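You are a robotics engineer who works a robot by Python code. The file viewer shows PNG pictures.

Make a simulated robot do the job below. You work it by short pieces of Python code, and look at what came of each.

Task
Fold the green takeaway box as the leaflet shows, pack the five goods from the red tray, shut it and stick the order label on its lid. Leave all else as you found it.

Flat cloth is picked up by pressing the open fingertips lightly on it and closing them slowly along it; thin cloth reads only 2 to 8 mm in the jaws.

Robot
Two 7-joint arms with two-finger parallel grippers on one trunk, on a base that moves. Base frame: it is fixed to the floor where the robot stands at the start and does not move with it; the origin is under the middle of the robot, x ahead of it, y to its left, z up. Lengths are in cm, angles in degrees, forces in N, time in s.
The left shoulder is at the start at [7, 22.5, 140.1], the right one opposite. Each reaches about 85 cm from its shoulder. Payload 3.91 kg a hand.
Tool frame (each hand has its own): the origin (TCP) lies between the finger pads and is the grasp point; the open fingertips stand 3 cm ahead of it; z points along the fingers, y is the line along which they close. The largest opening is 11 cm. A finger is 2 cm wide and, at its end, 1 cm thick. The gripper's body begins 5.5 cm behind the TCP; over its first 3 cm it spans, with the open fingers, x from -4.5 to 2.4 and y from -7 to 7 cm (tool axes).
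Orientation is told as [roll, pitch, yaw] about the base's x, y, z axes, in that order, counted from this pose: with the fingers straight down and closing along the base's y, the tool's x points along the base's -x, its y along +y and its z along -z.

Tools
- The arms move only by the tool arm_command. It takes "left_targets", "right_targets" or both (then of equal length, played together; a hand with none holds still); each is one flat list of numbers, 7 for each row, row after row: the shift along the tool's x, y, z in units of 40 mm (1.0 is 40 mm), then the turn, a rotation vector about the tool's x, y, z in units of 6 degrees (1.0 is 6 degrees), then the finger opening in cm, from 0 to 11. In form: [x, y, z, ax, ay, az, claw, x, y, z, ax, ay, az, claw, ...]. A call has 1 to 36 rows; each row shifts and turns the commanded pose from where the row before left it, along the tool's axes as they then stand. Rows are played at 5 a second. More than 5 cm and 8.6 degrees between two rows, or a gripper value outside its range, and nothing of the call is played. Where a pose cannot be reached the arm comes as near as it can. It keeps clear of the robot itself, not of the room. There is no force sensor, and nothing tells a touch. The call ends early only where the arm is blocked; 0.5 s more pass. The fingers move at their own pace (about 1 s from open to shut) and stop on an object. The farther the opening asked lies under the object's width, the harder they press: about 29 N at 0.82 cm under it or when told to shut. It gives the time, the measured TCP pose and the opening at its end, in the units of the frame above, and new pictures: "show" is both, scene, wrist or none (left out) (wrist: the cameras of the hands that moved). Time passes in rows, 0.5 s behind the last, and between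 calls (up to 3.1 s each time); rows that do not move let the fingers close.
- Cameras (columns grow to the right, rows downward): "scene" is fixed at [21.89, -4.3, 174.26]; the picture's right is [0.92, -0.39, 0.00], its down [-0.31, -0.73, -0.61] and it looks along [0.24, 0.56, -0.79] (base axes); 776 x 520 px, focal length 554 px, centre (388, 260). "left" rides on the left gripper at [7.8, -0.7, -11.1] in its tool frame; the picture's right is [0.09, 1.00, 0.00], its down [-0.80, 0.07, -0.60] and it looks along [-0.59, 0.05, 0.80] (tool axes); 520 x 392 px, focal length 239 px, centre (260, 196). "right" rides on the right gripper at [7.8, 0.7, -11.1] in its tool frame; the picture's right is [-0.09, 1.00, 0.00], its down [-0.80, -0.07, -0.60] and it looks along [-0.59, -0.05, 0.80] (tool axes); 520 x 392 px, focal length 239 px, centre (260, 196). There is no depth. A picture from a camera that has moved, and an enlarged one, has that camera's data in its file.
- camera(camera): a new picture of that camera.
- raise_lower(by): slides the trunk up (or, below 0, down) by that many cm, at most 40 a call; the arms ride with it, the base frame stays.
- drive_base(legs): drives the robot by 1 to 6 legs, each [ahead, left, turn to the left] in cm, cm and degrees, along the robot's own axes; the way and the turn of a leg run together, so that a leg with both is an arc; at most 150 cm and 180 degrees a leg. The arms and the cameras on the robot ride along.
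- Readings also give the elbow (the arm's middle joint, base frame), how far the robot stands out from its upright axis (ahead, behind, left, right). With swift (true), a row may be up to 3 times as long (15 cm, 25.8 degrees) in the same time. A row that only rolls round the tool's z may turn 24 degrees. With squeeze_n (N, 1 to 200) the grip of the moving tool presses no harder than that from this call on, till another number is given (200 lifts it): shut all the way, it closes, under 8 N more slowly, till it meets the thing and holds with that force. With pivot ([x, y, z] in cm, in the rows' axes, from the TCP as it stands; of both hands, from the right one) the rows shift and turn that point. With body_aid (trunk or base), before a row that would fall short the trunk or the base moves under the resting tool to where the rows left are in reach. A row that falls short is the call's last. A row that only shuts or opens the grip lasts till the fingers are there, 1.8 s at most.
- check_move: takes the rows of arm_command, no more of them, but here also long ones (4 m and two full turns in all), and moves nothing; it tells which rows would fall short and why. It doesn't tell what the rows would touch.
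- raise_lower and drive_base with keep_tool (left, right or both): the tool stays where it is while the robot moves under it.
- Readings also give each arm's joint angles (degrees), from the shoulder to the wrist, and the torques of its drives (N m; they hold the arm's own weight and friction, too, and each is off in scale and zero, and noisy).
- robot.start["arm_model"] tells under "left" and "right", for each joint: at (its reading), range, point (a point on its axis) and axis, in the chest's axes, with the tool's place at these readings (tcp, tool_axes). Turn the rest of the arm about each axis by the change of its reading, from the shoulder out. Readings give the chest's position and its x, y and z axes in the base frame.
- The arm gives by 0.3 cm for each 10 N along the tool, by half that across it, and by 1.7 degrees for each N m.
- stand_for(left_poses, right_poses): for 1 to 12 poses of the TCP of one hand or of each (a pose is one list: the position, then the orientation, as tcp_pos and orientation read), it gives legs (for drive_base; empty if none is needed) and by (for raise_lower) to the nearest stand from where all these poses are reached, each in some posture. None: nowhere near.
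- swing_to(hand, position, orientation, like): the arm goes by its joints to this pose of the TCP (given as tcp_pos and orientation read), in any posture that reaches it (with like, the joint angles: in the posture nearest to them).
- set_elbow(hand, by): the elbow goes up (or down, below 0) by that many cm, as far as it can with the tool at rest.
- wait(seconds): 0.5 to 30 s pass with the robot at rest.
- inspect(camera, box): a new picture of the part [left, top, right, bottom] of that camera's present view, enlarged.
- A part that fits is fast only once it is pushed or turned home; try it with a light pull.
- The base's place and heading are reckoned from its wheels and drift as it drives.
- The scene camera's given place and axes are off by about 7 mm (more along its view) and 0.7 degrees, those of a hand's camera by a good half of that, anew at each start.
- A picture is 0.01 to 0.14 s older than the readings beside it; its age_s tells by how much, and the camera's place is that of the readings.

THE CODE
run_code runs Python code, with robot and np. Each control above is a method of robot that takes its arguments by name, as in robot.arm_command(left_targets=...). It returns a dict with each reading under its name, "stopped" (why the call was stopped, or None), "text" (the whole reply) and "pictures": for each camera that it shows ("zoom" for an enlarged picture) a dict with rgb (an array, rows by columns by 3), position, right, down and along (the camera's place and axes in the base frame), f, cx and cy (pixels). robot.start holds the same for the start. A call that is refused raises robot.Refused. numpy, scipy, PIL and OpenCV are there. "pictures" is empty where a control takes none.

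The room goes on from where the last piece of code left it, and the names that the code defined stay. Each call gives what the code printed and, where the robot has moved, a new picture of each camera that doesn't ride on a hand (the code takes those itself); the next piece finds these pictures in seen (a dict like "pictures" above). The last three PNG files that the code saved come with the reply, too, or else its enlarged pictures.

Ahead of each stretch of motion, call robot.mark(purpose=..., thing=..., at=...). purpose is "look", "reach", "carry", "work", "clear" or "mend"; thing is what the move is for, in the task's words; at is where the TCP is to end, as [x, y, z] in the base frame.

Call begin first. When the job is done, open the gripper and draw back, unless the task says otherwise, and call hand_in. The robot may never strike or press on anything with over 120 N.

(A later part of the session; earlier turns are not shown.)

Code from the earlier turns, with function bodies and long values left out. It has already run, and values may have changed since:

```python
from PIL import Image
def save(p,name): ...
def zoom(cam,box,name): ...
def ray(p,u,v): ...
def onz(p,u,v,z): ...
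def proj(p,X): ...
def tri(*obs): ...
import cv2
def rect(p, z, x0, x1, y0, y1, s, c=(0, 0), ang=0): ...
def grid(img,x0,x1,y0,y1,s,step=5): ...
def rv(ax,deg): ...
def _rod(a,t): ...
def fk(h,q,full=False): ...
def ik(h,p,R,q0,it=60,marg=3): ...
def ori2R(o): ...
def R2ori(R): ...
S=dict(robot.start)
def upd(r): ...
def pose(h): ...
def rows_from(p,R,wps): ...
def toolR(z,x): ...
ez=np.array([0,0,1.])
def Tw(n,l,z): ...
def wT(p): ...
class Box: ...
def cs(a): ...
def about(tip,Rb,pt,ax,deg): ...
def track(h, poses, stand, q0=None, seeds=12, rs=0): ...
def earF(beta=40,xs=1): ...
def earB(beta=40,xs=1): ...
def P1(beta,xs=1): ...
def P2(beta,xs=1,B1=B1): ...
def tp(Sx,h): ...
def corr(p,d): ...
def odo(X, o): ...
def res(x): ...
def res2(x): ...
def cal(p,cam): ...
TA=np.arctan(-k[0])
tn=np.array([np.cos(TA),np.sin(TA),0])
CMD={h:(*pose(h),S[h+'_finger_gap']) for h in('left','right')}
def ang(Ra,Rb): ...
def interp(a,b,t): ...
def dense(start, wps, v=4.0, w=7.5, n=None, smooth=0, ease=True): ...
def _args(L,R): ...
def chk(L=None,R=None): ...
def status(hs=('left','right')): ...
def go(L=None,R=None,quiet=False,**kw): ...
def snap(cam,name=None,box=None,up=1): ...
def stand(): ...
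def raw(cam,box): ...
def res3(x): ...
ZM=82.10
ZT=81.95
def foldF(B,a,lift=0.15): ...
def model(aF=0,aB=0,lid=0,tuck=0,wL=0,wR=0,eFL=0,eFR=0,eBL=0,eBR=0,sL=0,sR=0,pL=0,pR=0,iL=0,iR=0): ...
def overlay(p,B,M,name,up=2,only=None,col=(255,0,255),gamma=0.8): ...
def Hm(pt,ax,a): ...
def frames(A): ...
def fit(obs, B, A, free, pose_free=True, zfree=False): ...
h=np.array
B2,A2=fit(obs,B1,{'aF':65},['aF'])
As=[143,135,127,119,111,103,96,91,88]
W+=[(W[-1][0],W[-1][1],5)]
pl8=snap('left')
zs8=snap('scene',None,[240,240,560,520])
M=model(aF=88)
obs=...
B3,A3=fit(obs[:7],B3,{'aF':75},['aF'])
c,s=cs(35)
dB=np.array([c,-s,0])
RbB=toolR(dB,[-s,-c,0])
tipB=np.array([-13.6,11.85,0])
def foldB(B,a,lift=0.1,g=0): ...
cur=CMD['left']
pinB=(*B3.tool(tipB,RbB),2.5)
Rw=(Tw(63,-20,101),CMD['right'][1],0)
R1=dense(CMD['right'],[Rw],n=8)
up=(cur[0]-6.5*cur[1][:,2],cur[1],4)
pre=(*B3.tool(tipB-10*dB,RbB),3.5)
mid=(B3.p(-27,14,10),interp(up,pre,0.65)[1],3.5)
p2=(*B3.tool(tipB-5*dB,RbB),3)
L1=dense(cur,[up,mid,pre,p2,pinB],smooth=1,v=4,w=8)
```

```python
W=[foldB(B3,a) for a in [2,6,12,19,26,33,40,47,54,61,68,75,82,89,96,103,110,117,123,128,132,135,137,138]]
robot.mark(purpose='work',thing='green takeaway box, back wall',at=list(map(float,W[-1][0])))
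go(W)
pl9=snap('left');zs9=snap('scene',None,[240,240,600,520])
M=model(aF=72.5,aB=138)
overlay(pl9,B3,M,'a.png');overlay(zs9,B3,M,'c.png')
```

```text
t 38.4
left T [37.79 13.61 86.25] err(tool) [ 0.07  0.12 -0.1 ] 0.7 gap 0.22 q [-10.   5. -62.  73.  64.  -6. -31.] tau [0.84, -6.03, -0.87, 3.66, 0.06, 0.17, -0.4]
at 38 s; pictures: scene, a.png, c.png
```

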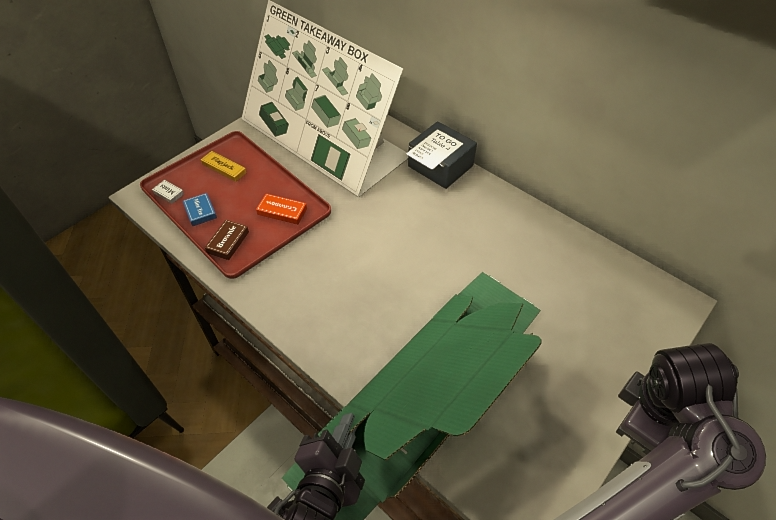

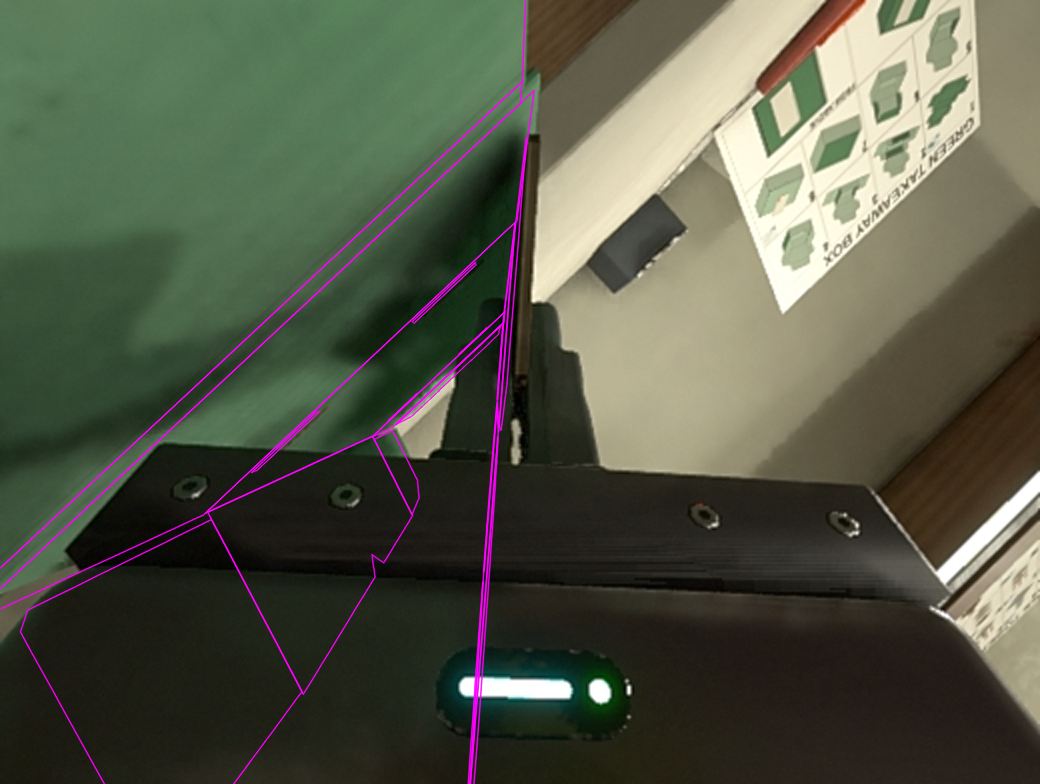

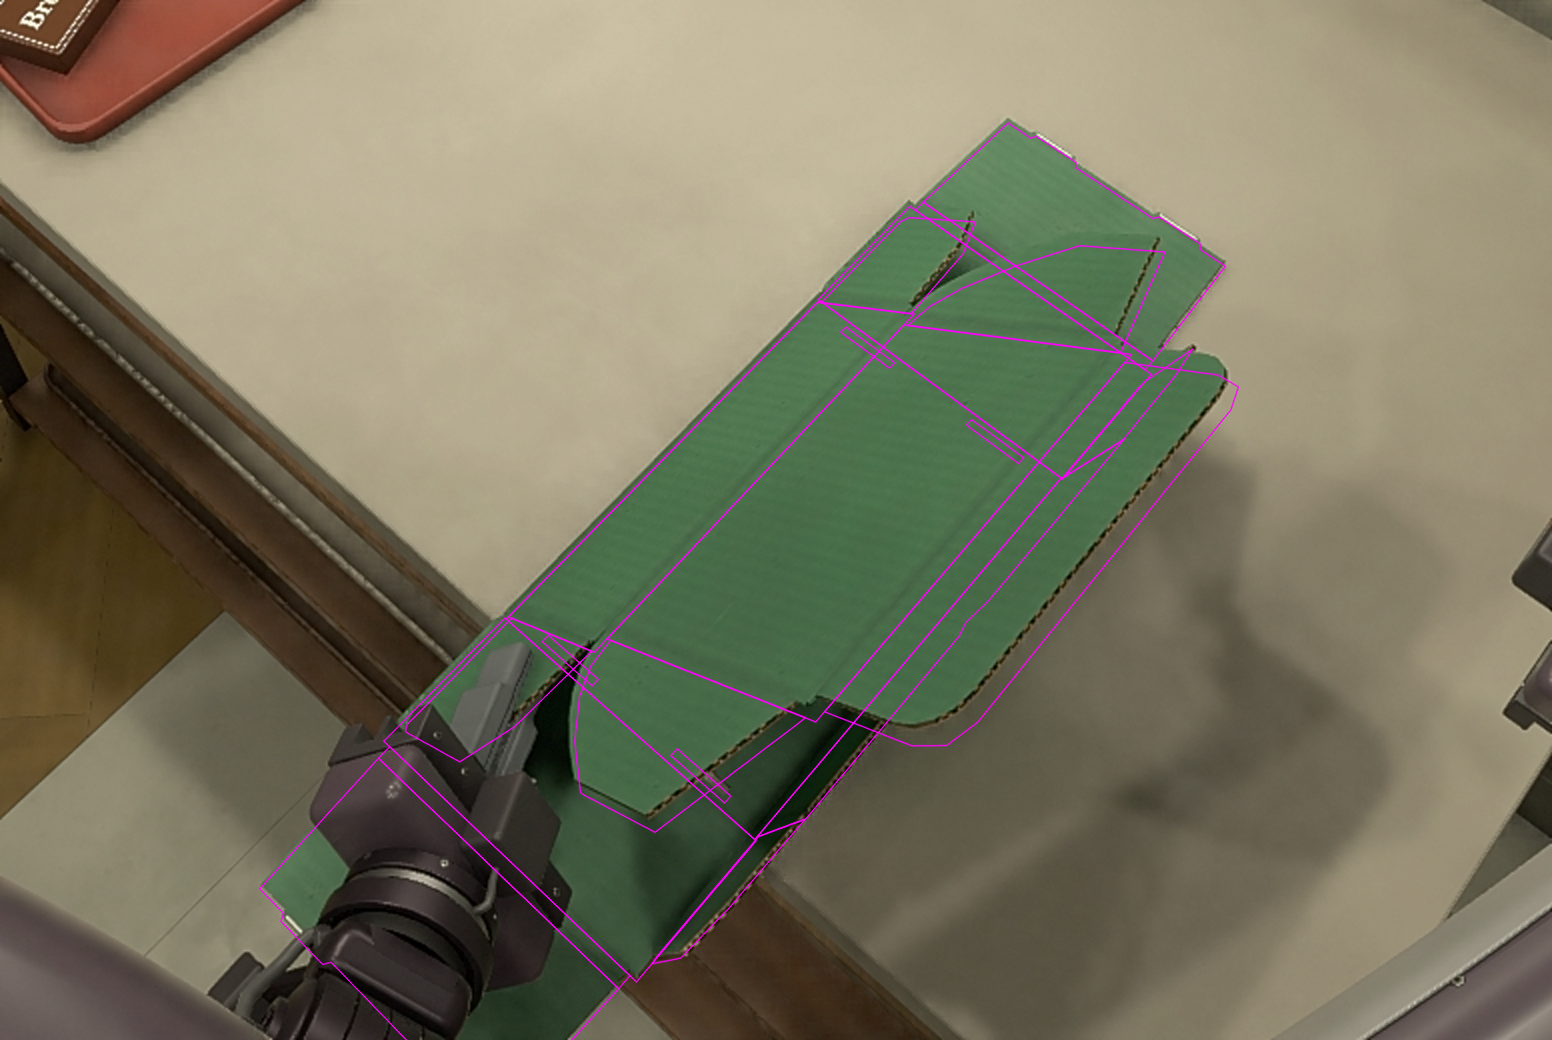

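```python
for i in range(4):
    upd(robot.wait(seconds=1.0));print(S['clock'],S['left_joint torques'],S['left_finger_gap'],round(ang(pose('left')[1],CMD['left'][1]),2))
```

```text
39.5 [0.67, -5.77, -0.54, 3.87, -0.03, 0.15, -0.33] 0.22 0.51
40.5 [0.68, -5.87, -0.44, 3.89, -0.03, 0.16, -0.32] 0.22 0.51
41.5 [0.6, -5.96, -0.47, 3.71, 0.0, 0.16, -0.32] 0.22 0.51
42.5 [0.59, -5.78, -0.4, 3.87, 0.01, 0.15, -0.31] 0.22 0.51
at 42 s; pictures: scene
```

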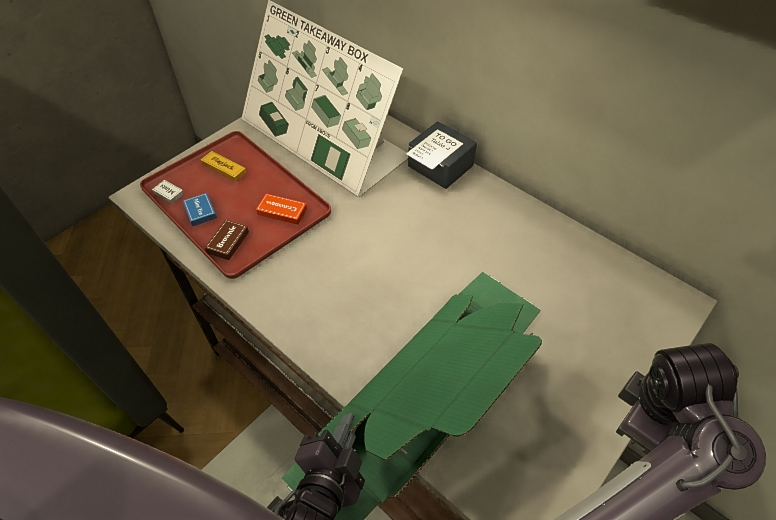

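```python
W=[foldB(B3,a,0.05) for a in [135,129,121,113,105,97,89,82,76,72,70]]
W+=[(W[-1][0],W[-1][1],3.5)]*4
RbH=rv([0,1,0],-5)@rv([1,0,0],5)@toolR(-ez,[0,-1,0])
tipH=np.array([5.5,0,0.15])
above=(*B3.tool(tipH+ez*11,RbH),0);near=(*B3.tool(tipH+ez*1.5,RbH),0)
R1=[CMD['right']]*3+dense(CMD['right'],[above,near],smooth=1,v=4)
for p,R,g in R1: print(B3.inv(p+3*R[:,2]),end='')
robot.mark(purpose='work',thing='green takeaway box, back wall',at=list(map(float,W[-1][0])))
print()
chk(W,R1+[(*B3.tool(tipH-ez*0.7,RbH),0)])
b=track('right',[(p,R) for p,R,g in R1],stand(),q0=S['right_joint angles']);print(b[1],b[2]);print(b[3].round()[-1])
```

```text
[  9.68 -30.16  15.95][  9.68 -30.16  15.95][  9.68 -30.16  15.95][  9.4  -28.1   15.62][  8.88 -24.35  15.02][  8.36 -20.6   14.42][  7.84 -16.84  13.82][  7.32 -13.09  13.23][ 6.8  -9.34 12.63][ 6.3  -5.75 11.5 ][ 5.82 -2.32  9.87][ 5.5  -0.    7.54][ 5.5  -0.    3.74][ 5.5  -0.    1.65]
check 15 rows: every row is in reach
0.0006497104222643764 15.679770152121947
[ 24.  -3. -17.  57. -16. -73. -36.]
at 42 s; pictures: scene
```

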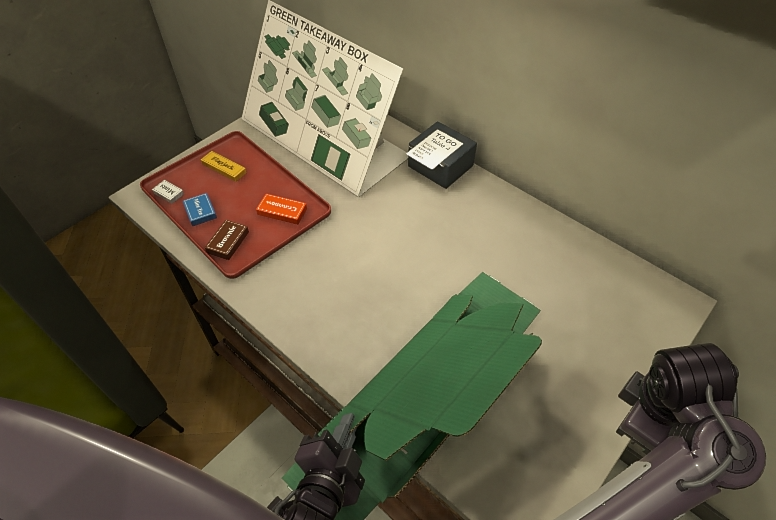

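```python
RbH=rv([1,0,0],4)@toolR(-ez,[0,-1,0])
above=(*B3.tool(tipH+ez*11,RbH),0);near=(*B3.tool(tipH+ez*1.5,RbH),0)
R1=[CMD['right']]*3+dense(CMD['right'],[above,near],smooth=1,v=4)
if chk(W,R1+[(*B3.tool(tipH-ez*0.7,RbH),0)]): go(W,R1)
pl9=snap('left');pr9=snap('right');zs9=snap('scene',None,[200,200,600,520])
M=model(aF=72.5,aB=68)
overlay(pl9,B3,M,'a.png');overlay(pr9,B3,M,'b.png');overlay(zs9,B3,M,'c.png')
```

```text
check 15 rows: every row is in reach
t 46.5
left T [37.92 20.04 87.67] err(tool) [ 0.02  0.1  -0.01] 0.2 gap 3.53 q [-16.  33. -37.  98.   2.  -8.  42.] tau [2.25, 3.24, 3.65, 5.56, 0.39, 0.44, -0.04]
right T [59.09  9.51 86.65] err(tool) [0.47 0.37 0.06] 0.1 gap 0.01 q [ 31.  -1. -17.  48. -37. -72. -17.] tau [22.95, -2.0, 1.27, 12.01, 0.05, 0.05, 0.03]
at 46 s; pictures: scene, a.png, b.png, c.png
```

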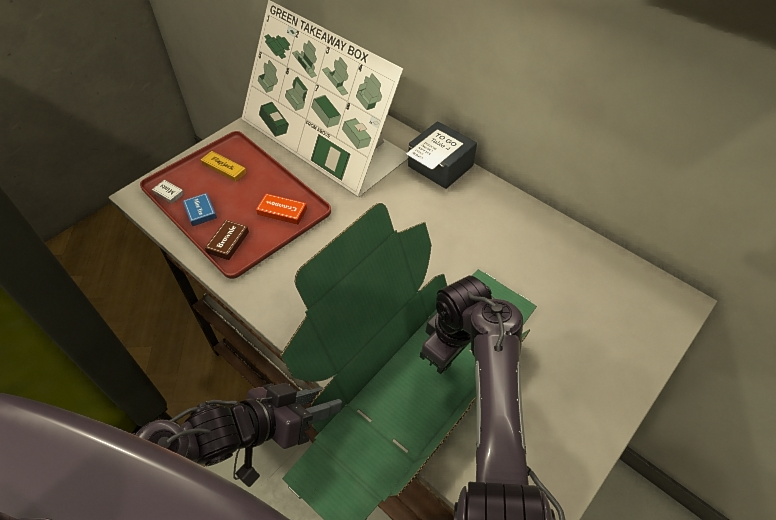

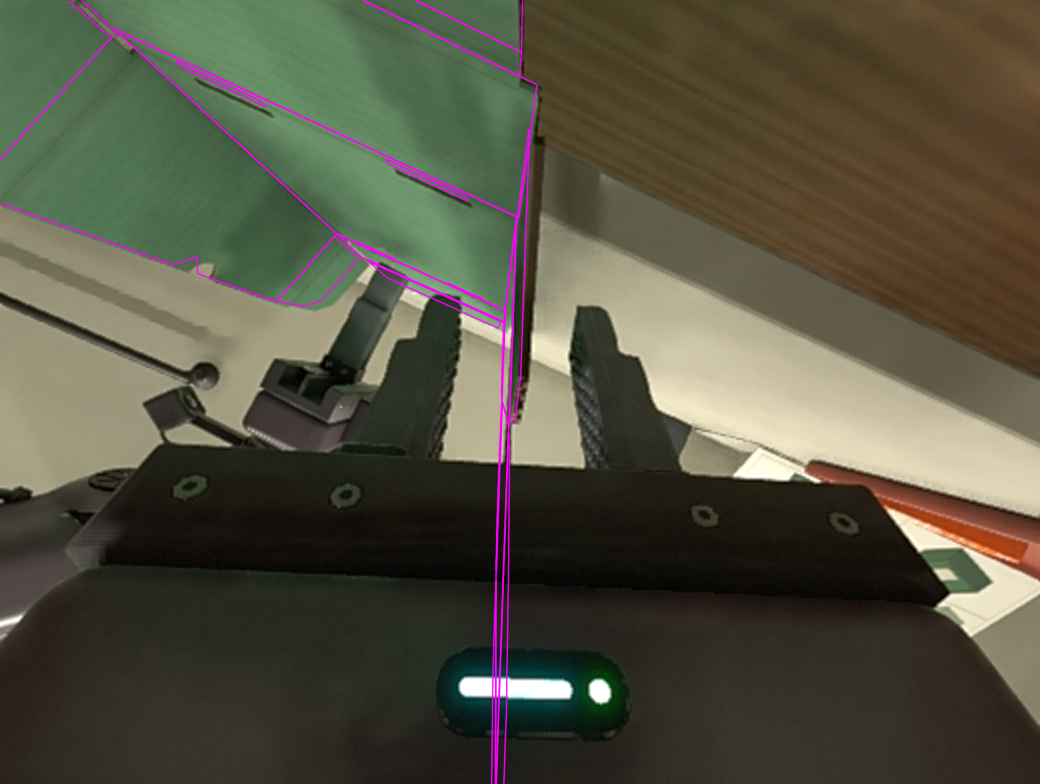

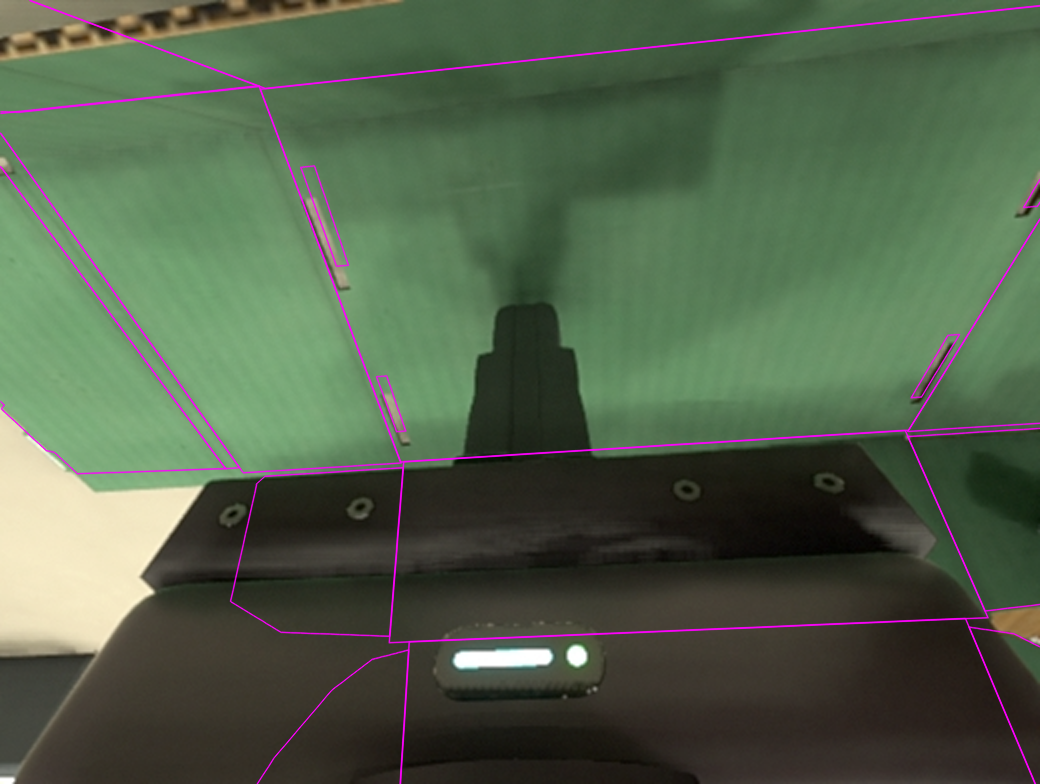

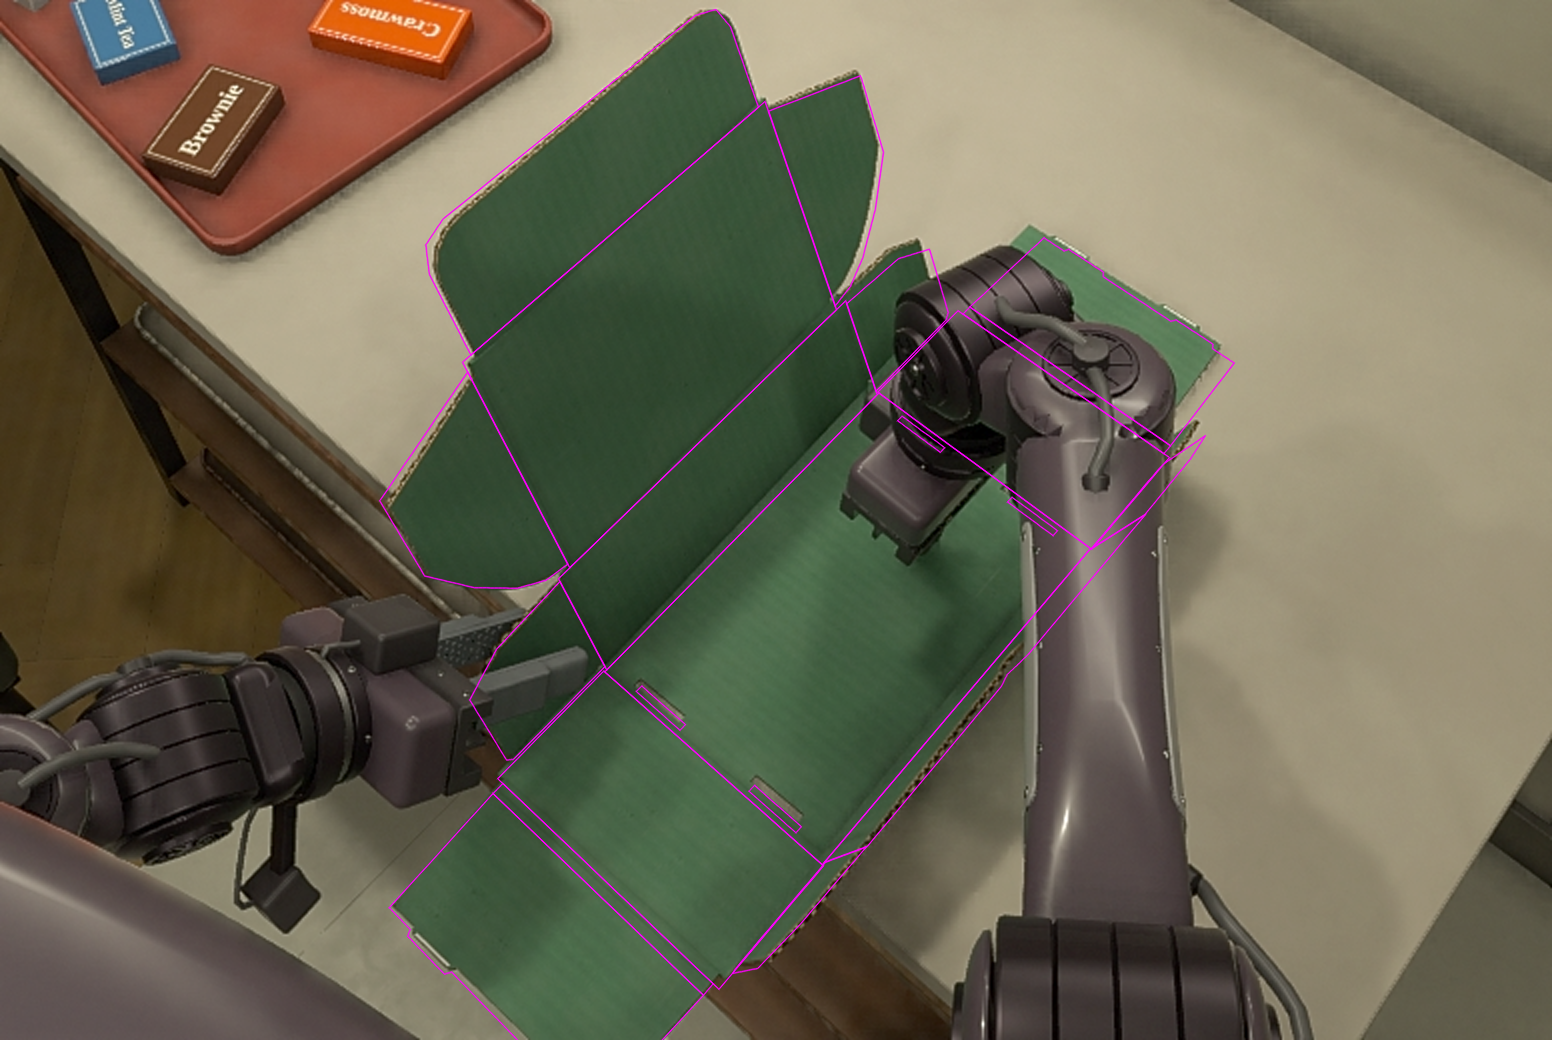

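```python
obs=[(zs9,'base',(27.62,7.07,.15),h([1030,226])/2),(zs9,'base',(27.62,-7.05,.15),h([1220,345])/2),(zs9,'base',(-27.62,7.05,.15),h([391,903])/2),
(zs9,'front',(18.68,-13.5,0),h([1196,423])/2),(zs9,'back',(18.68,13.5,0),h([917,241])/2),(zs9,'lid',(17.43,27.27,0),h([857,73])/2),(zs9,'lid',(-17.43,27.27,0),h([388,506])/2),
(pr9,'base',(27.62,7.07,.15),h([94,491])/2),(pr9,'base',(11.16,-5.62,.15),h([311,199])/2),(pr9,'base',(11.16,-2.43,.15),h([344,289])/2),(pr9,'base',(11.16,5.62,.15),h([406,444])/2),(pr9,'base',(-11.16,5.62,.15),h([916,403])/2),(pr9,'base',(-11.16,-2.43,.15),h([1021,216])/2),
(pl9,'base',(-11.16,5.62,.15),h([470,202])/2),(pl9,'base',(-11.16,-5.62,.15),h([196,79])/2)]
B4,A4=fit(obs,B3,{'aF':72.5,'aB':69,'lid':0},['aF','aB','lid'])
def sync(hh): CMD[hh]=(*pose(hh),CMD[hh][2])
sync('right');sync('left')
p,R,g=CMD['right'];tipnow=B4.inv(p+3*R[:,2]);print(tipnow)
# lowest tip edge stands 0.07 under the tip's centre
dz=tipnow[2]-0.15-0.07+0.55
W=[(p-ez*dz*t,R,0) for t in(.45,.8,1)]
robot.mark(purpose='work',thing='green takeaway box, hold its floor down',at=list(map(float,W[-1][0])))
go(None,W)
```

```text
T [54.13 10.76 82.1 ] ang-TA 1.14 {'aF': 70.7, 'aB': 69.0, 'lid': 2.8} res cm [-0.1   0.    0.03  0.11 -0.03  0.26  0.01 -0.01 -0.01  0.02  0.01 -0.02 -0.07  0.16 -0.08  0.05 -0.14 -0.05 -0.04  0.03 -0.08  0.11 -0.06  0.07
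  0.    0.07  0.07  0.14 -0.19 -0.05]
[ 4.94 -1.13  1.56]
t 47.3
right T [59.36  9.75 85.37] err(tool) [-0.28 -0.27 -0.59] 0.2 gap 0.01 q [ 33.  -2. -19.  43. -35. -68. -19.] tau [18.55, -1.87, 0.4, 7.88, 0.14, 0.19, -0.02]
at 47 s; pictures: scene
```

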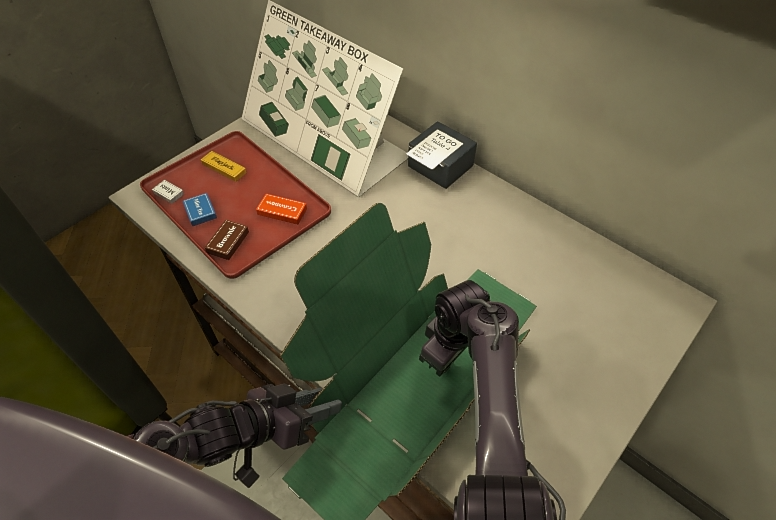

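```python
def gboxes(g,hh='left'):
    sy=-0.7 if hh=='left' else 0.7
    b={'rail':([-2.4,-6.2,-7.6],[2.4,6.2,-5.5]),'house':([-2.6,-5.2,-11],[2.6,5.2,-7.6]),'motor':([-4.6,-2.3,-10.5],[-2,2.3,-6.2]),'flange':([-4,-4,-15],[4,4,-11]),'wrist':([-5,-5,-24],[5,5,-15]),
       'cam':([6.8,sy-2,-14.8],[11,sy+2,-10.2]),'brk':([3,-1,-15],[8,1,-12.5])}
    for s_,nm in((1,'+'),(-1,'-')):
        y0=g/2
        def yy(a,b_): return sorted([s_*(y0+a),s_*(y0+b_)])
        a,b_=yy(0,1.0);b['tip'+nm]=([-1,a,0.7],[1,b_,3])
        a,b_=yy(0,1.5);b['fin'+nm]=([-1.05,a,-5.5],[1.05,b_,0.7])
    return {k:(np.array(v[0],float),np.array(v[1],float)) for k,v in b.items()}
def gdraw(im,p,T,g,hh,up=2,col=(0,255,255)):
    for k,(lo,hi) in gboxes(g,hh).items():
        C=np.array([[x_,y_,z_] for x_ in(lo[0],hi[0]) for y_ in(lo[1],hi[1]) for z_ in(lo[2],hi[2])]);X=T[0]+C@T[1].T;uv=proj(p,X)*up
        for i in range(8):
            for j in(1,2,4):
                if i^j>i: cv2.line(im,tuple(uv[i].round().astype(int)),tuple(uv[i^j].round().astype(int)),col,1,cv2.LINE_AA)
zs=snap('scene',None,[190,360,360,500])
im=np.asarray(zs['rgb']).astype(float);im=cv2.resize((255*(im/255)**0.6).astype(np.uint8),None,fx=2,fy=2,interpolation=cv2.INTER_CUBIC)
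gdraw(im,zs,pose('left'),3.5,'left');Image.fromarray(im).save('a.png')
from matplotlib.path import Path as MP
```

```text
Traceback (most recent call last):
  File "code46", line 21, in <module>
    from matplotlib.path import Path as MP
ModuleNotFoundError: No module named 'matplotlib'
at 47 s; pictures: a.png
```

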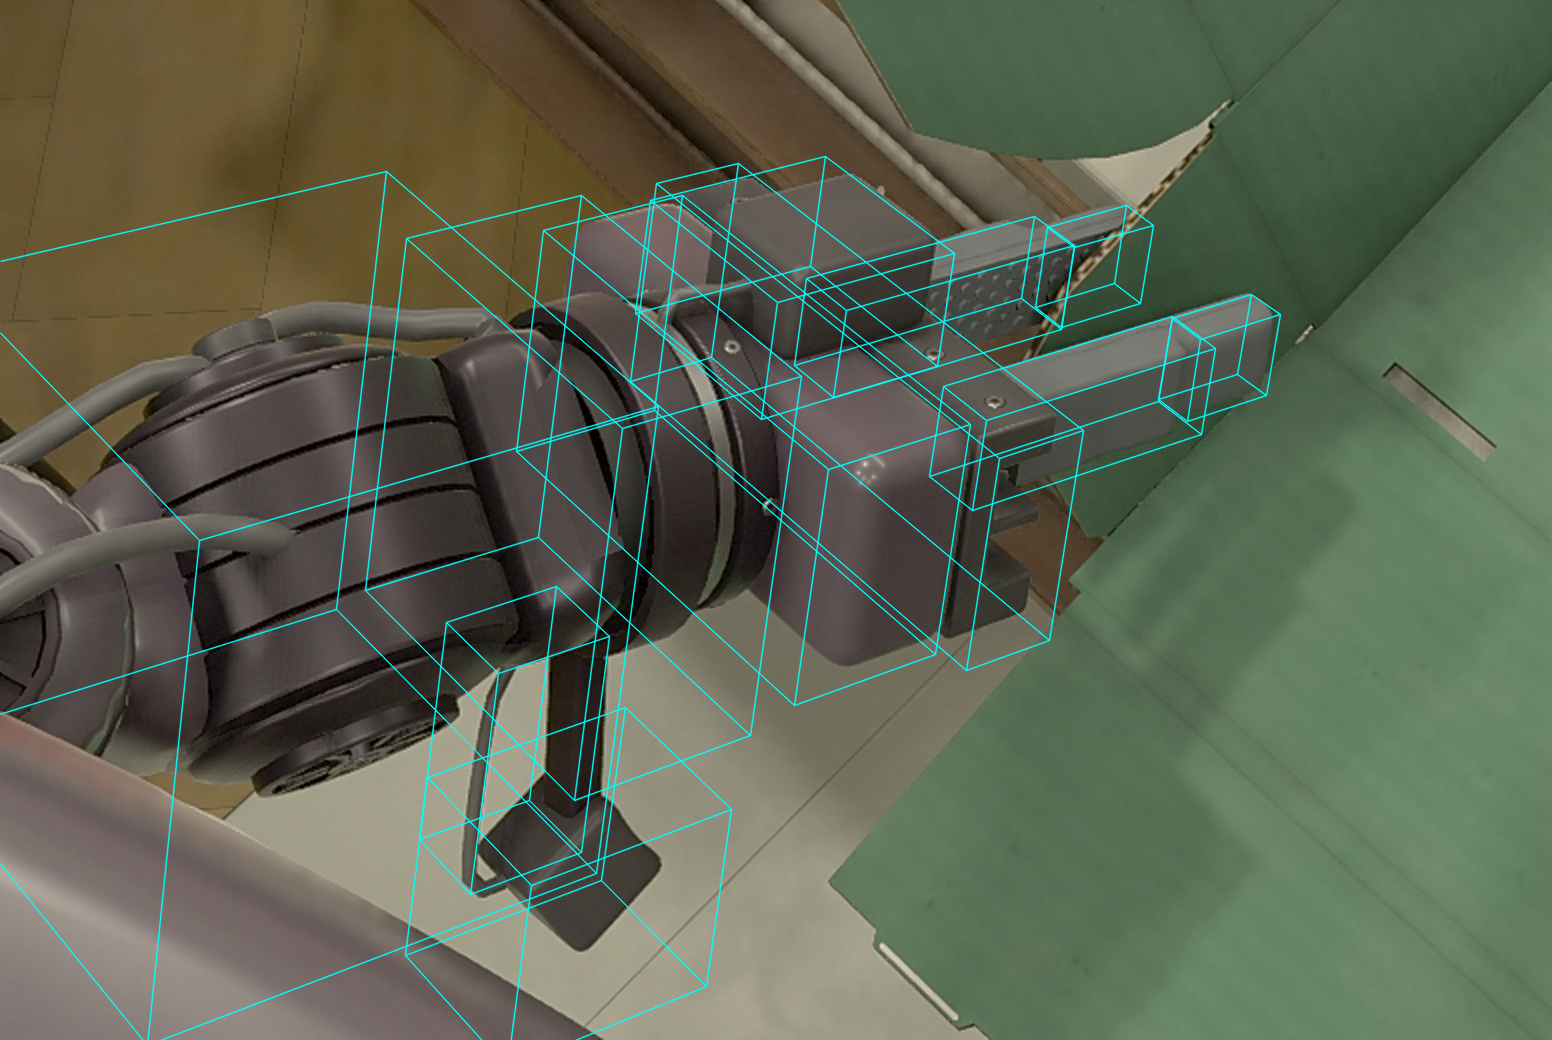

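```python
_gb=gboxes
def gboxes(g,hh='left'):
    b=_gb(g,hh);b['rail']=(h([-2.3,-5.7,-7.6]),h([2.3,5.7,-5.5]));b['motor']=(h([-4.6,-2.1,-9.7]),h([-2,2.1,-5.5]));b['house']=(h([-2.4,-5.2,-11]),h([2.4,5.2,-7.6]));return b
FLAT=model();SAMP={}
for k,pl_ in FLAT.items():
    if k.startswith('slot'):continue
    c2=pl_[:,:2].astype(np.float32);lo,hi=c2.min(0),c2.max(0)
    G=[(a,b) for a in np.arange(lo[0],hi[0],.5) for b in np.arange(lo[1],hi[1],.5) if cv2.pointPolygonTest(c2,(float(a),float(b)),False)>=0]
    for a,b in zip(c2,np.roll(c2,-1,0)): G+=list(np.linspace(a,b,int(np.linalg.norm(b-a)/.25)+2))
    SAMP[k]=np.c_[np.array(G),np.zeros(len(G))]
def clear(T,B,A,hh='left',thr=1.0,extra=None):
    F=frames(A);out={};bx=gboxes(T[2],hh)
    sets={k:((F[k][:3,:3]@Pp.T).T+F[k][:3,3])@B.R.T+B.c for k,Pp in SAMP.items()}
    if extra: sets.update(extra)
    for k,X in sets.items():
        Y=(X-T[0])@T[1]
        for nm,(lo,hi) in bx.items():
            q=np.abs(Y-(lo+hi)/2)-(hi-lo)/2;d=(np.linalg.norm(np.maximum(q,0),axis=1)+np.minimum(q.max(1),0)).min()-0.14
            if d<thr: out[k+'/'+nm]=round(float(d),1)
    for nm,(lo,hi) in bx.items():
        C=T[0]+np.array([[x_,y_,z_] for x_ in(lo[0],hi[0]) for y_ in(lo[1],hi[1]) for z_ in(lo[2],hi[2])])@T[1].T
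        d=min(max(c_[2]-ZT,41.9-c_@tn) for c_ in C)
        if d<thr: out['table/'+nm]=round(float(d),1)
    return out
def place(Rb,g,sgn,C,nf,keep):
    # tip centre so that the finger on the sgn side (0: both, shut) touches the plane through C (normal nf, toward the finger) with its tip
    ys=(-1,1) if sgn==0 else (sgn*g/2,sgn*(g/2+0.9))
    K=np.array([Rb@h([x_,y_,0]) for x_ in(-1,1) for y_ in ys]);d=K@nf
    wgt=np.exp(-(d-d.min())/0.25);k=(K*wgt[:,None]).sum(0)/wgt.sum()
    t=C-k;return t+nf*((k@nf)-d.min())
def earpush(B,A,wall,sg,Rb,g,sgn,e,rho,r):
    k='ear'+wall+('L' if sg<0 else 'R');A2=dict(A);A2['e'+k[3:]]=e;F=frames(A2)[k]
    C=(F@h([sg*(11.55+rho),(7.65+r)*(1 if wall=='B' else -1),-0.15,1]))[:3];nf=-F[:3,2]
    return (*B.tool(place(Rb,g,sgn,C,nf,None),Rb),g),A2
A=dict(A4);RbE=B4.R.T@CMD['left'][1];print(RbE)
seq=[earpush(B4,A,'B',-1,RbE,3.5,1,e,rho,3.6) for e,rho in[(3,3.3),(15,4.6),(32,5.3),(50,5.4),(68,5.4),(86,5.4),(102,5.4),(116,5.4),(126,5.4),(131,5.4)]]
for T,A2 in seq: print(A2['eBL'],B4.inv(T[0]+3*T[1][:,2]),clear(T,B4,A2))
A['eBL']=70
c,s=cs(50);RbG=rv([1,0,0],8)@toolR([c,0,-s],[-s,0,-c]);print(RbG)
seq2=[earpush(B4,A,'F',-1,RbG,3.5,-1,e,rho,4.0) for e,rho in[(-8,5.2),(10,5.2),(30,5.3),(50,5.4),(68,5.4),(86,5.4),(102,5.4),(116,5.4),(126,5.4),(131,5.4)]]
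for T,A2 in seq2: print(A2['eFL'],B4.inv(T[0]+3*T[1][:,2]),clear(T,B4,A2))
chk([T for T,_ in seq+seq2])
```

```text
[[-0.58  0.03  0.81]
 [-0.26  0.94 -0.22]
 [-0.77 -0.34 -0.54]]
3 [-15.04   7.26   3.77] {'earBL/tip+': 0.0, 'earBL/fin+': 0.2}
15 [-16.46   6.22   3.84] {'earBL/tip+': 0.1, 'earBL/fin+': 0.5}
32 [-16.72   4.59   4.24] {'earBL/tip+': 0.1}
50 [-15.8    3.24   4.69] {'earBL/tip+': 0.1}
68 [-14.41   2.26   5.04] {'earBL/tip+': 0.1}
86 [-12.73   1.63   5.27] {'earBL/tip+': 0.1}
102 [-11.28   1.48   5.33] {'earBL/tip+': 0.1}
116 [-10.02   1.71   5.25] {'earBL/tip+': 0.1}
126 [-9.18  2.08  5.12] {'earBL/tip+': 0.1}
131 [-8.79  2.33  5.04] {'wingL/rail': 0.8, 'earBL/tip+': 0.1}
[[-0.77  0.    0.64]
 [ 0.09  0.99  0.11]
 [-0.64  0.14 -0.76]]
-8 [-16.73  -8.07   3.68] {'earFL/tip-': -0.4, 'earFL/fin-': -0.5}
10 [-17.3   -6.51   3.75] {'earFL/tip-': -0.0, 'earFL/fin-': -0.1}
30 [-16.98  -4.78   4.23] {'earFL/tip-': 0.1, 'earFL/fin-': 0.5}
50 [-15.94  -3.29   4.72] {'earFL/tip-': 0.1, 'earFL/fin-': 0.9}
68 [-14.54  -2.31   5.04] {'earFL/tip-': 0.0}
86 [-12.87  -1.69   5.21] {'earFL/tip-': 0.0}
102 [-11.4   -1.52   5.23] {'earFL/tip-': 0.0}
116 [-10.14  -1.74   5.13] {'earFL/tip-': 0.0}
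126 [-9.3  -2.11  5.  ] {'earFL/tip-': 0.0}
131 [-8.91 -2.36  4.91] {'earFL/tip-': 0.0, 'earFL/fin-': 0.9}
check 20 rows: every row is in reach
at 47 s; pictures: scene
```

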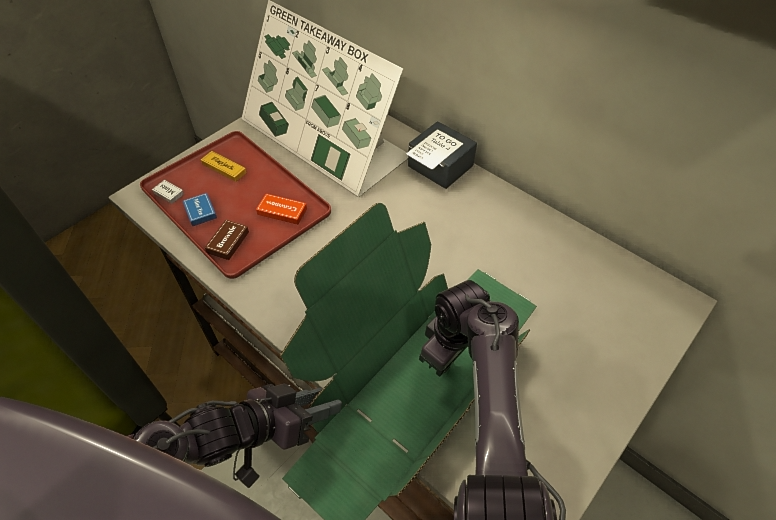

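```python
W=[T for T,_ in seq]
robot.mark(purpose='work',thing='green takeaway box, back left ear',at=list(map(float,W[-1][0])))
go(W);status(['right'])
def views(B,A,box=(240,280,560,520),cams=('left','right')):
    global vl,vr,vs
    M=model(**A)
    vl=snap('left');vr=snap('right');vs=snap('scene',None,list(box))
    if 'left' in cams: overlay(vl,B,M,'a.png')
    if 'right' in cams: overlay(vr,B,M,'b.png')
    overlay(vs,B,M,'c.png')
views(B4,seq[-1][1])
```

```text
t 49.6
left T [42.87 13.48 88.69] err(tool) [ 0.05 -0.02  0.06] 0.2 gap 3.53 q [-11.  22. -41.  94.   4. -16.  36.] tau [3.25, -1.28, 3.12, 6.68, 0.33, 0.65, -0.01]
right T [59.39  9.77 85.37] err(tool) [-0.3  -0.3  -0.59] 0.1 gap 0.01 q [ 33.  -2. -19.  43. -35. -69. -19.] tau [17.78, -1.23, 0.68, 8.81, 0.1, 0.21, 0.08]
at 50 s; pictures: scene, a.png, b.png, c.png
```

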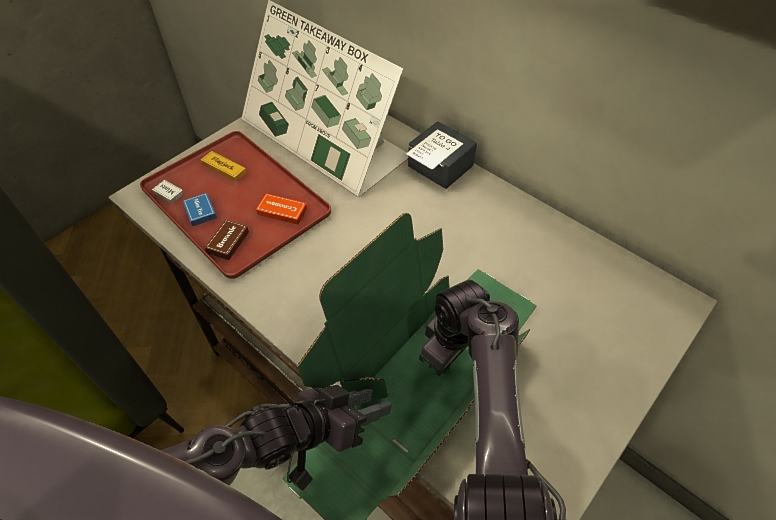

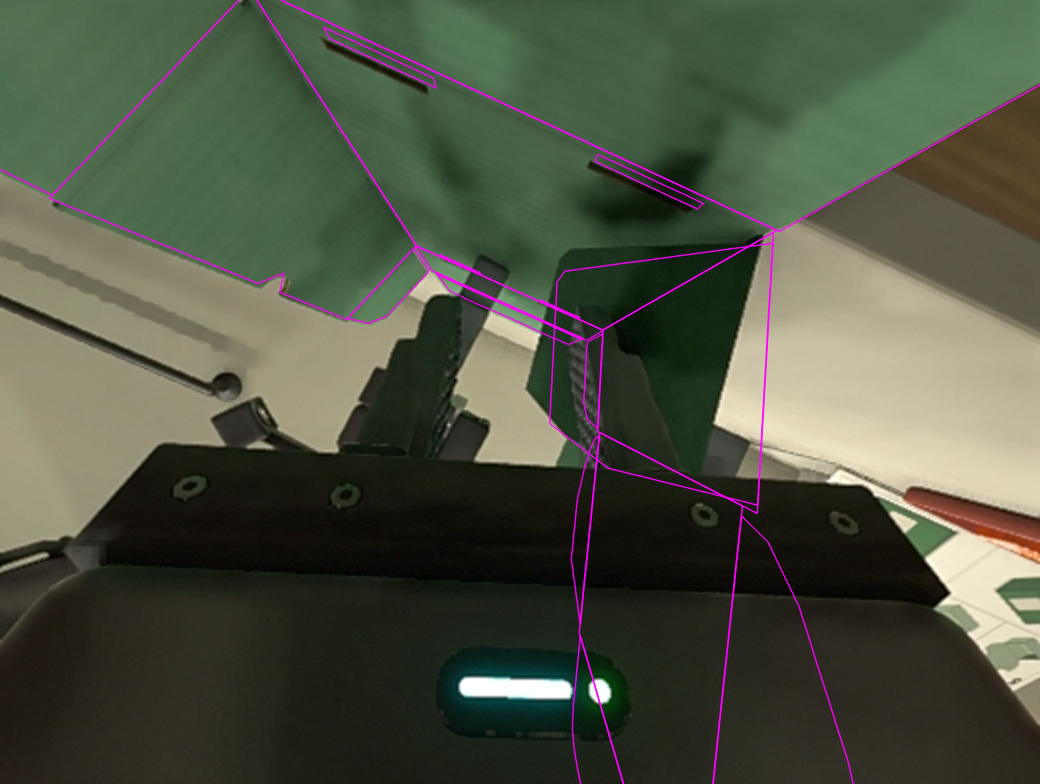

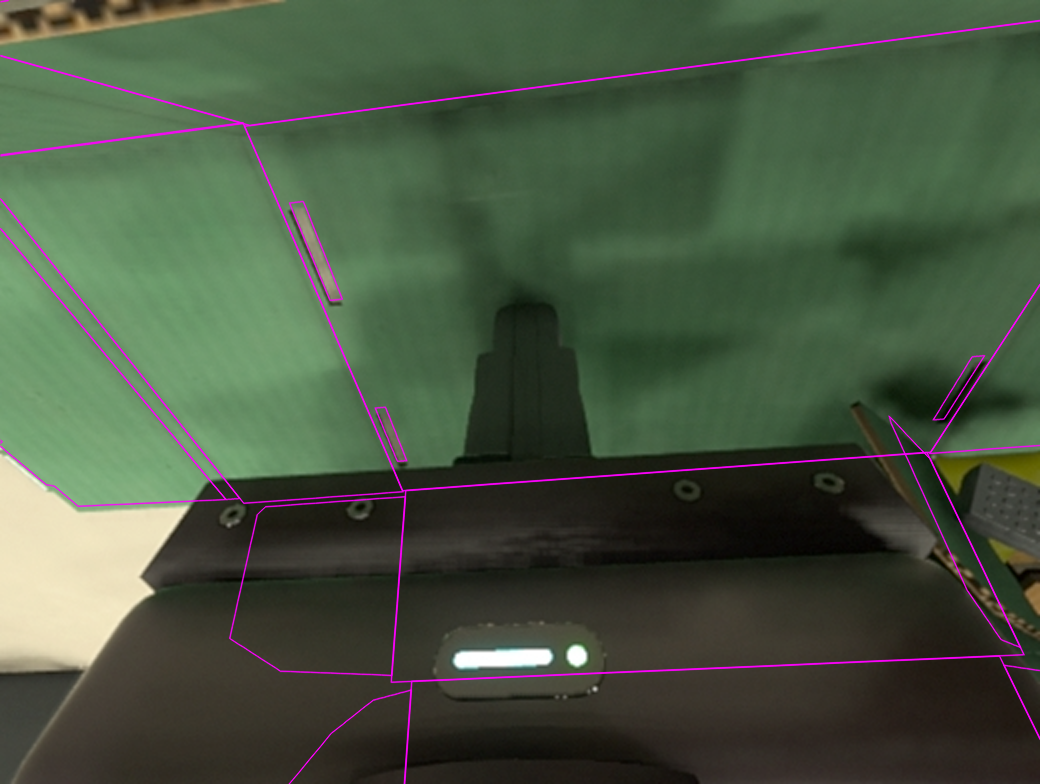

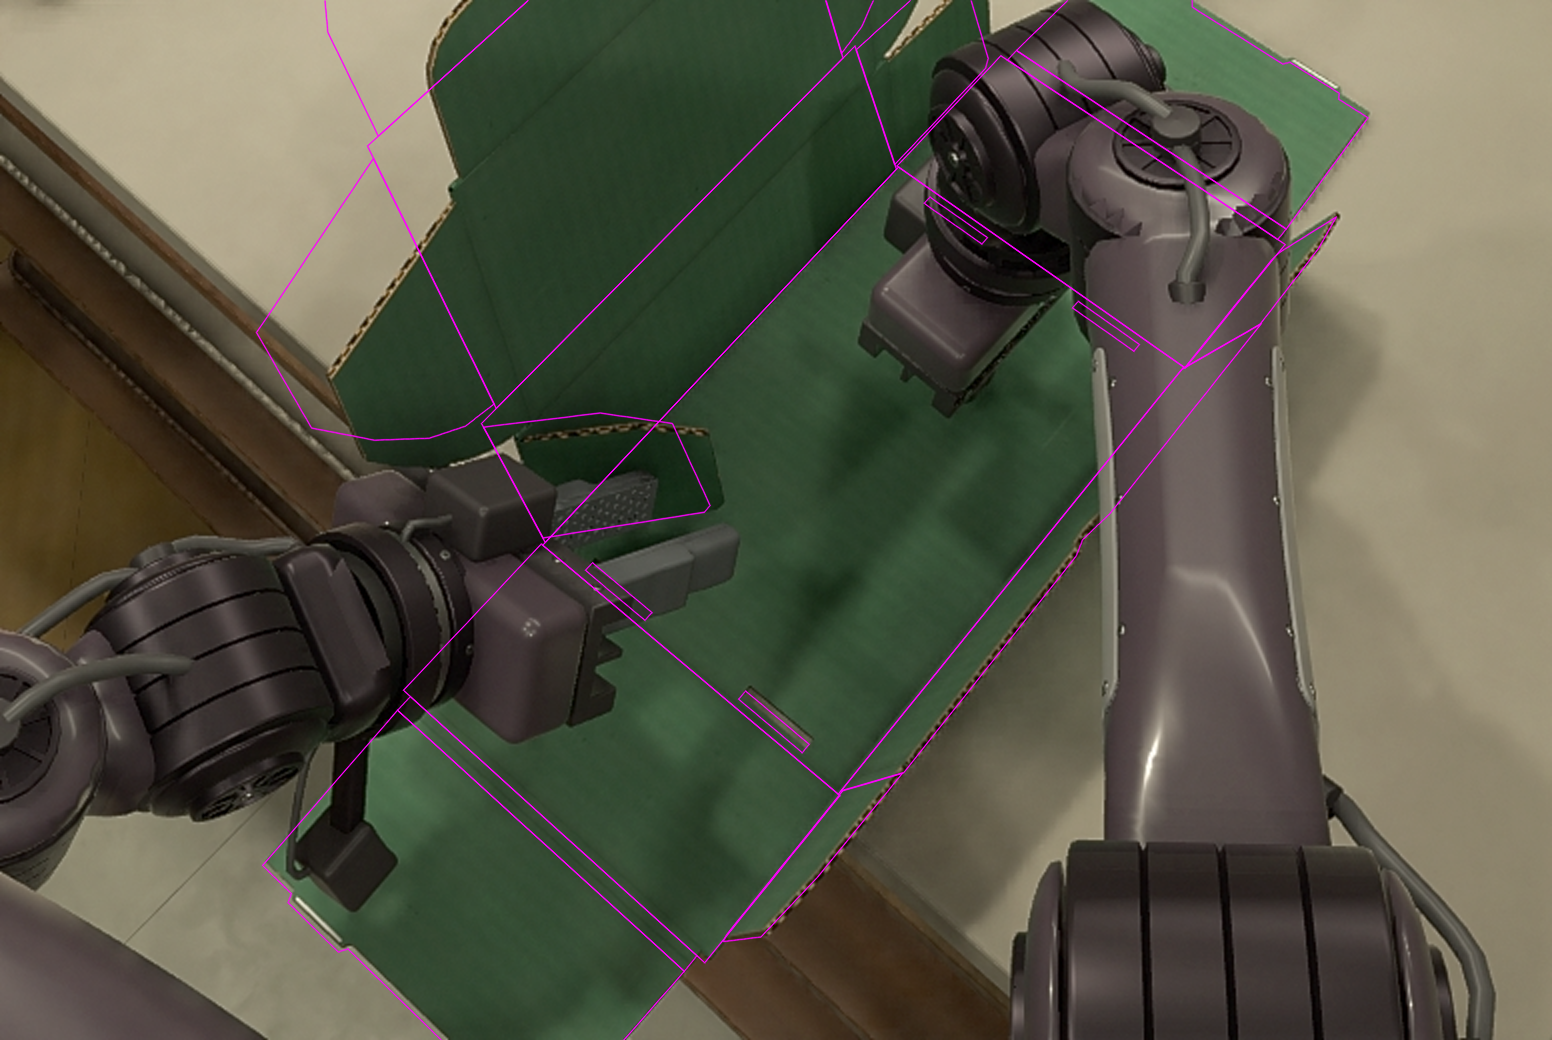

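```python
A=dict(A4,aB=72,eBL=70,eFL=-4)
cur=CMD['left']
def bt(B,tip,Rb,g): return (*B.tool(h(tip,float),Rb),g)
RbM=interp((0,RbE,0),(0,RbG,0),0.5)[1]
W=dense(cur,[bt(B4,(-15,1.3,5.6),RbE,3.5),bt(B4,(-21,-2,6),RbM,4.5),bt(B4,(-21.8,-9.6,6.0),RbG,4.5),bt(B4,(-17.2,-9.0,3.7),RbG,4)],smooth=1,v=3.2)
for T in W: print(B4.inv(T[0]+3*T[1][:,2]),clear(T,B4,A))
W2=[T for T,_ in seq2[1:]]
chk(W+W2)
```

```text
[-10.45   2.06   5.19] {'earBL/tip+': 0.2, 'earBL/fin+': -0.8}
[-13.48   1.55   5.46] {'earBL/tip+': -0.5, 'earBL/fin+': 0.9}
[-16.38   0.51   5.68] {}
[-19.06  -0.95   5.86] {}
[-20.8   -3.27   5.96] {}
[-21.42  -6.05   5.98] {}
[-21.04  -8.74   5.65] {}
[-18.71  -9.2    4.45] {}
[-17.2  -9.    3.7] {}
check 18 rows: every row is in reach
at 50 s; pictures: scene
```

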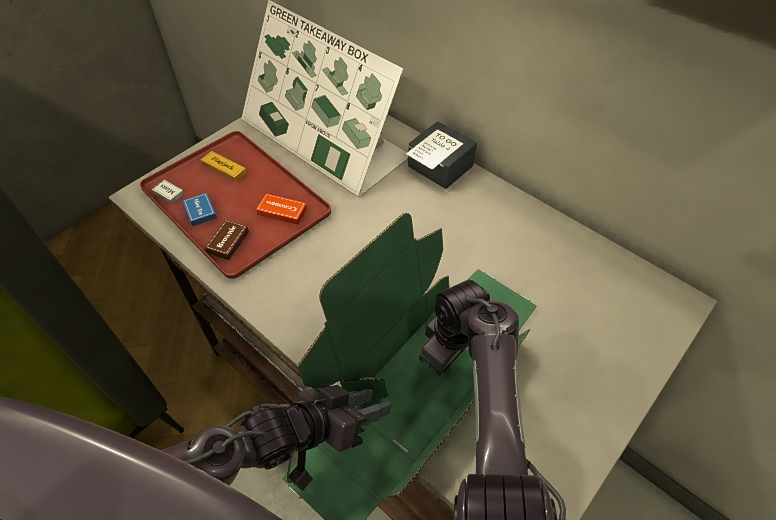

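```python
robot.mark(purpose='work',thing='green takeaway box, front left ear',at=list(map(float,W2[-1][0])))
go(W+W2)
A=dict(A4,aB=72,eBL=70,eFL=131)
views(B4,A)
```

```text
t 54.4
left T [43.4   7.89 89.15] err(tool) [0.05 0.   0.14] 0.1 gap 3.51 q [ -9.   1. -50.  90.  41. -40. -13.] tau [2.6, -7.92, -0.5, 6.18, -0.22, 0.44, 0.0]
at 54 s; pictures: scene, a.png, b.png, c.png
```

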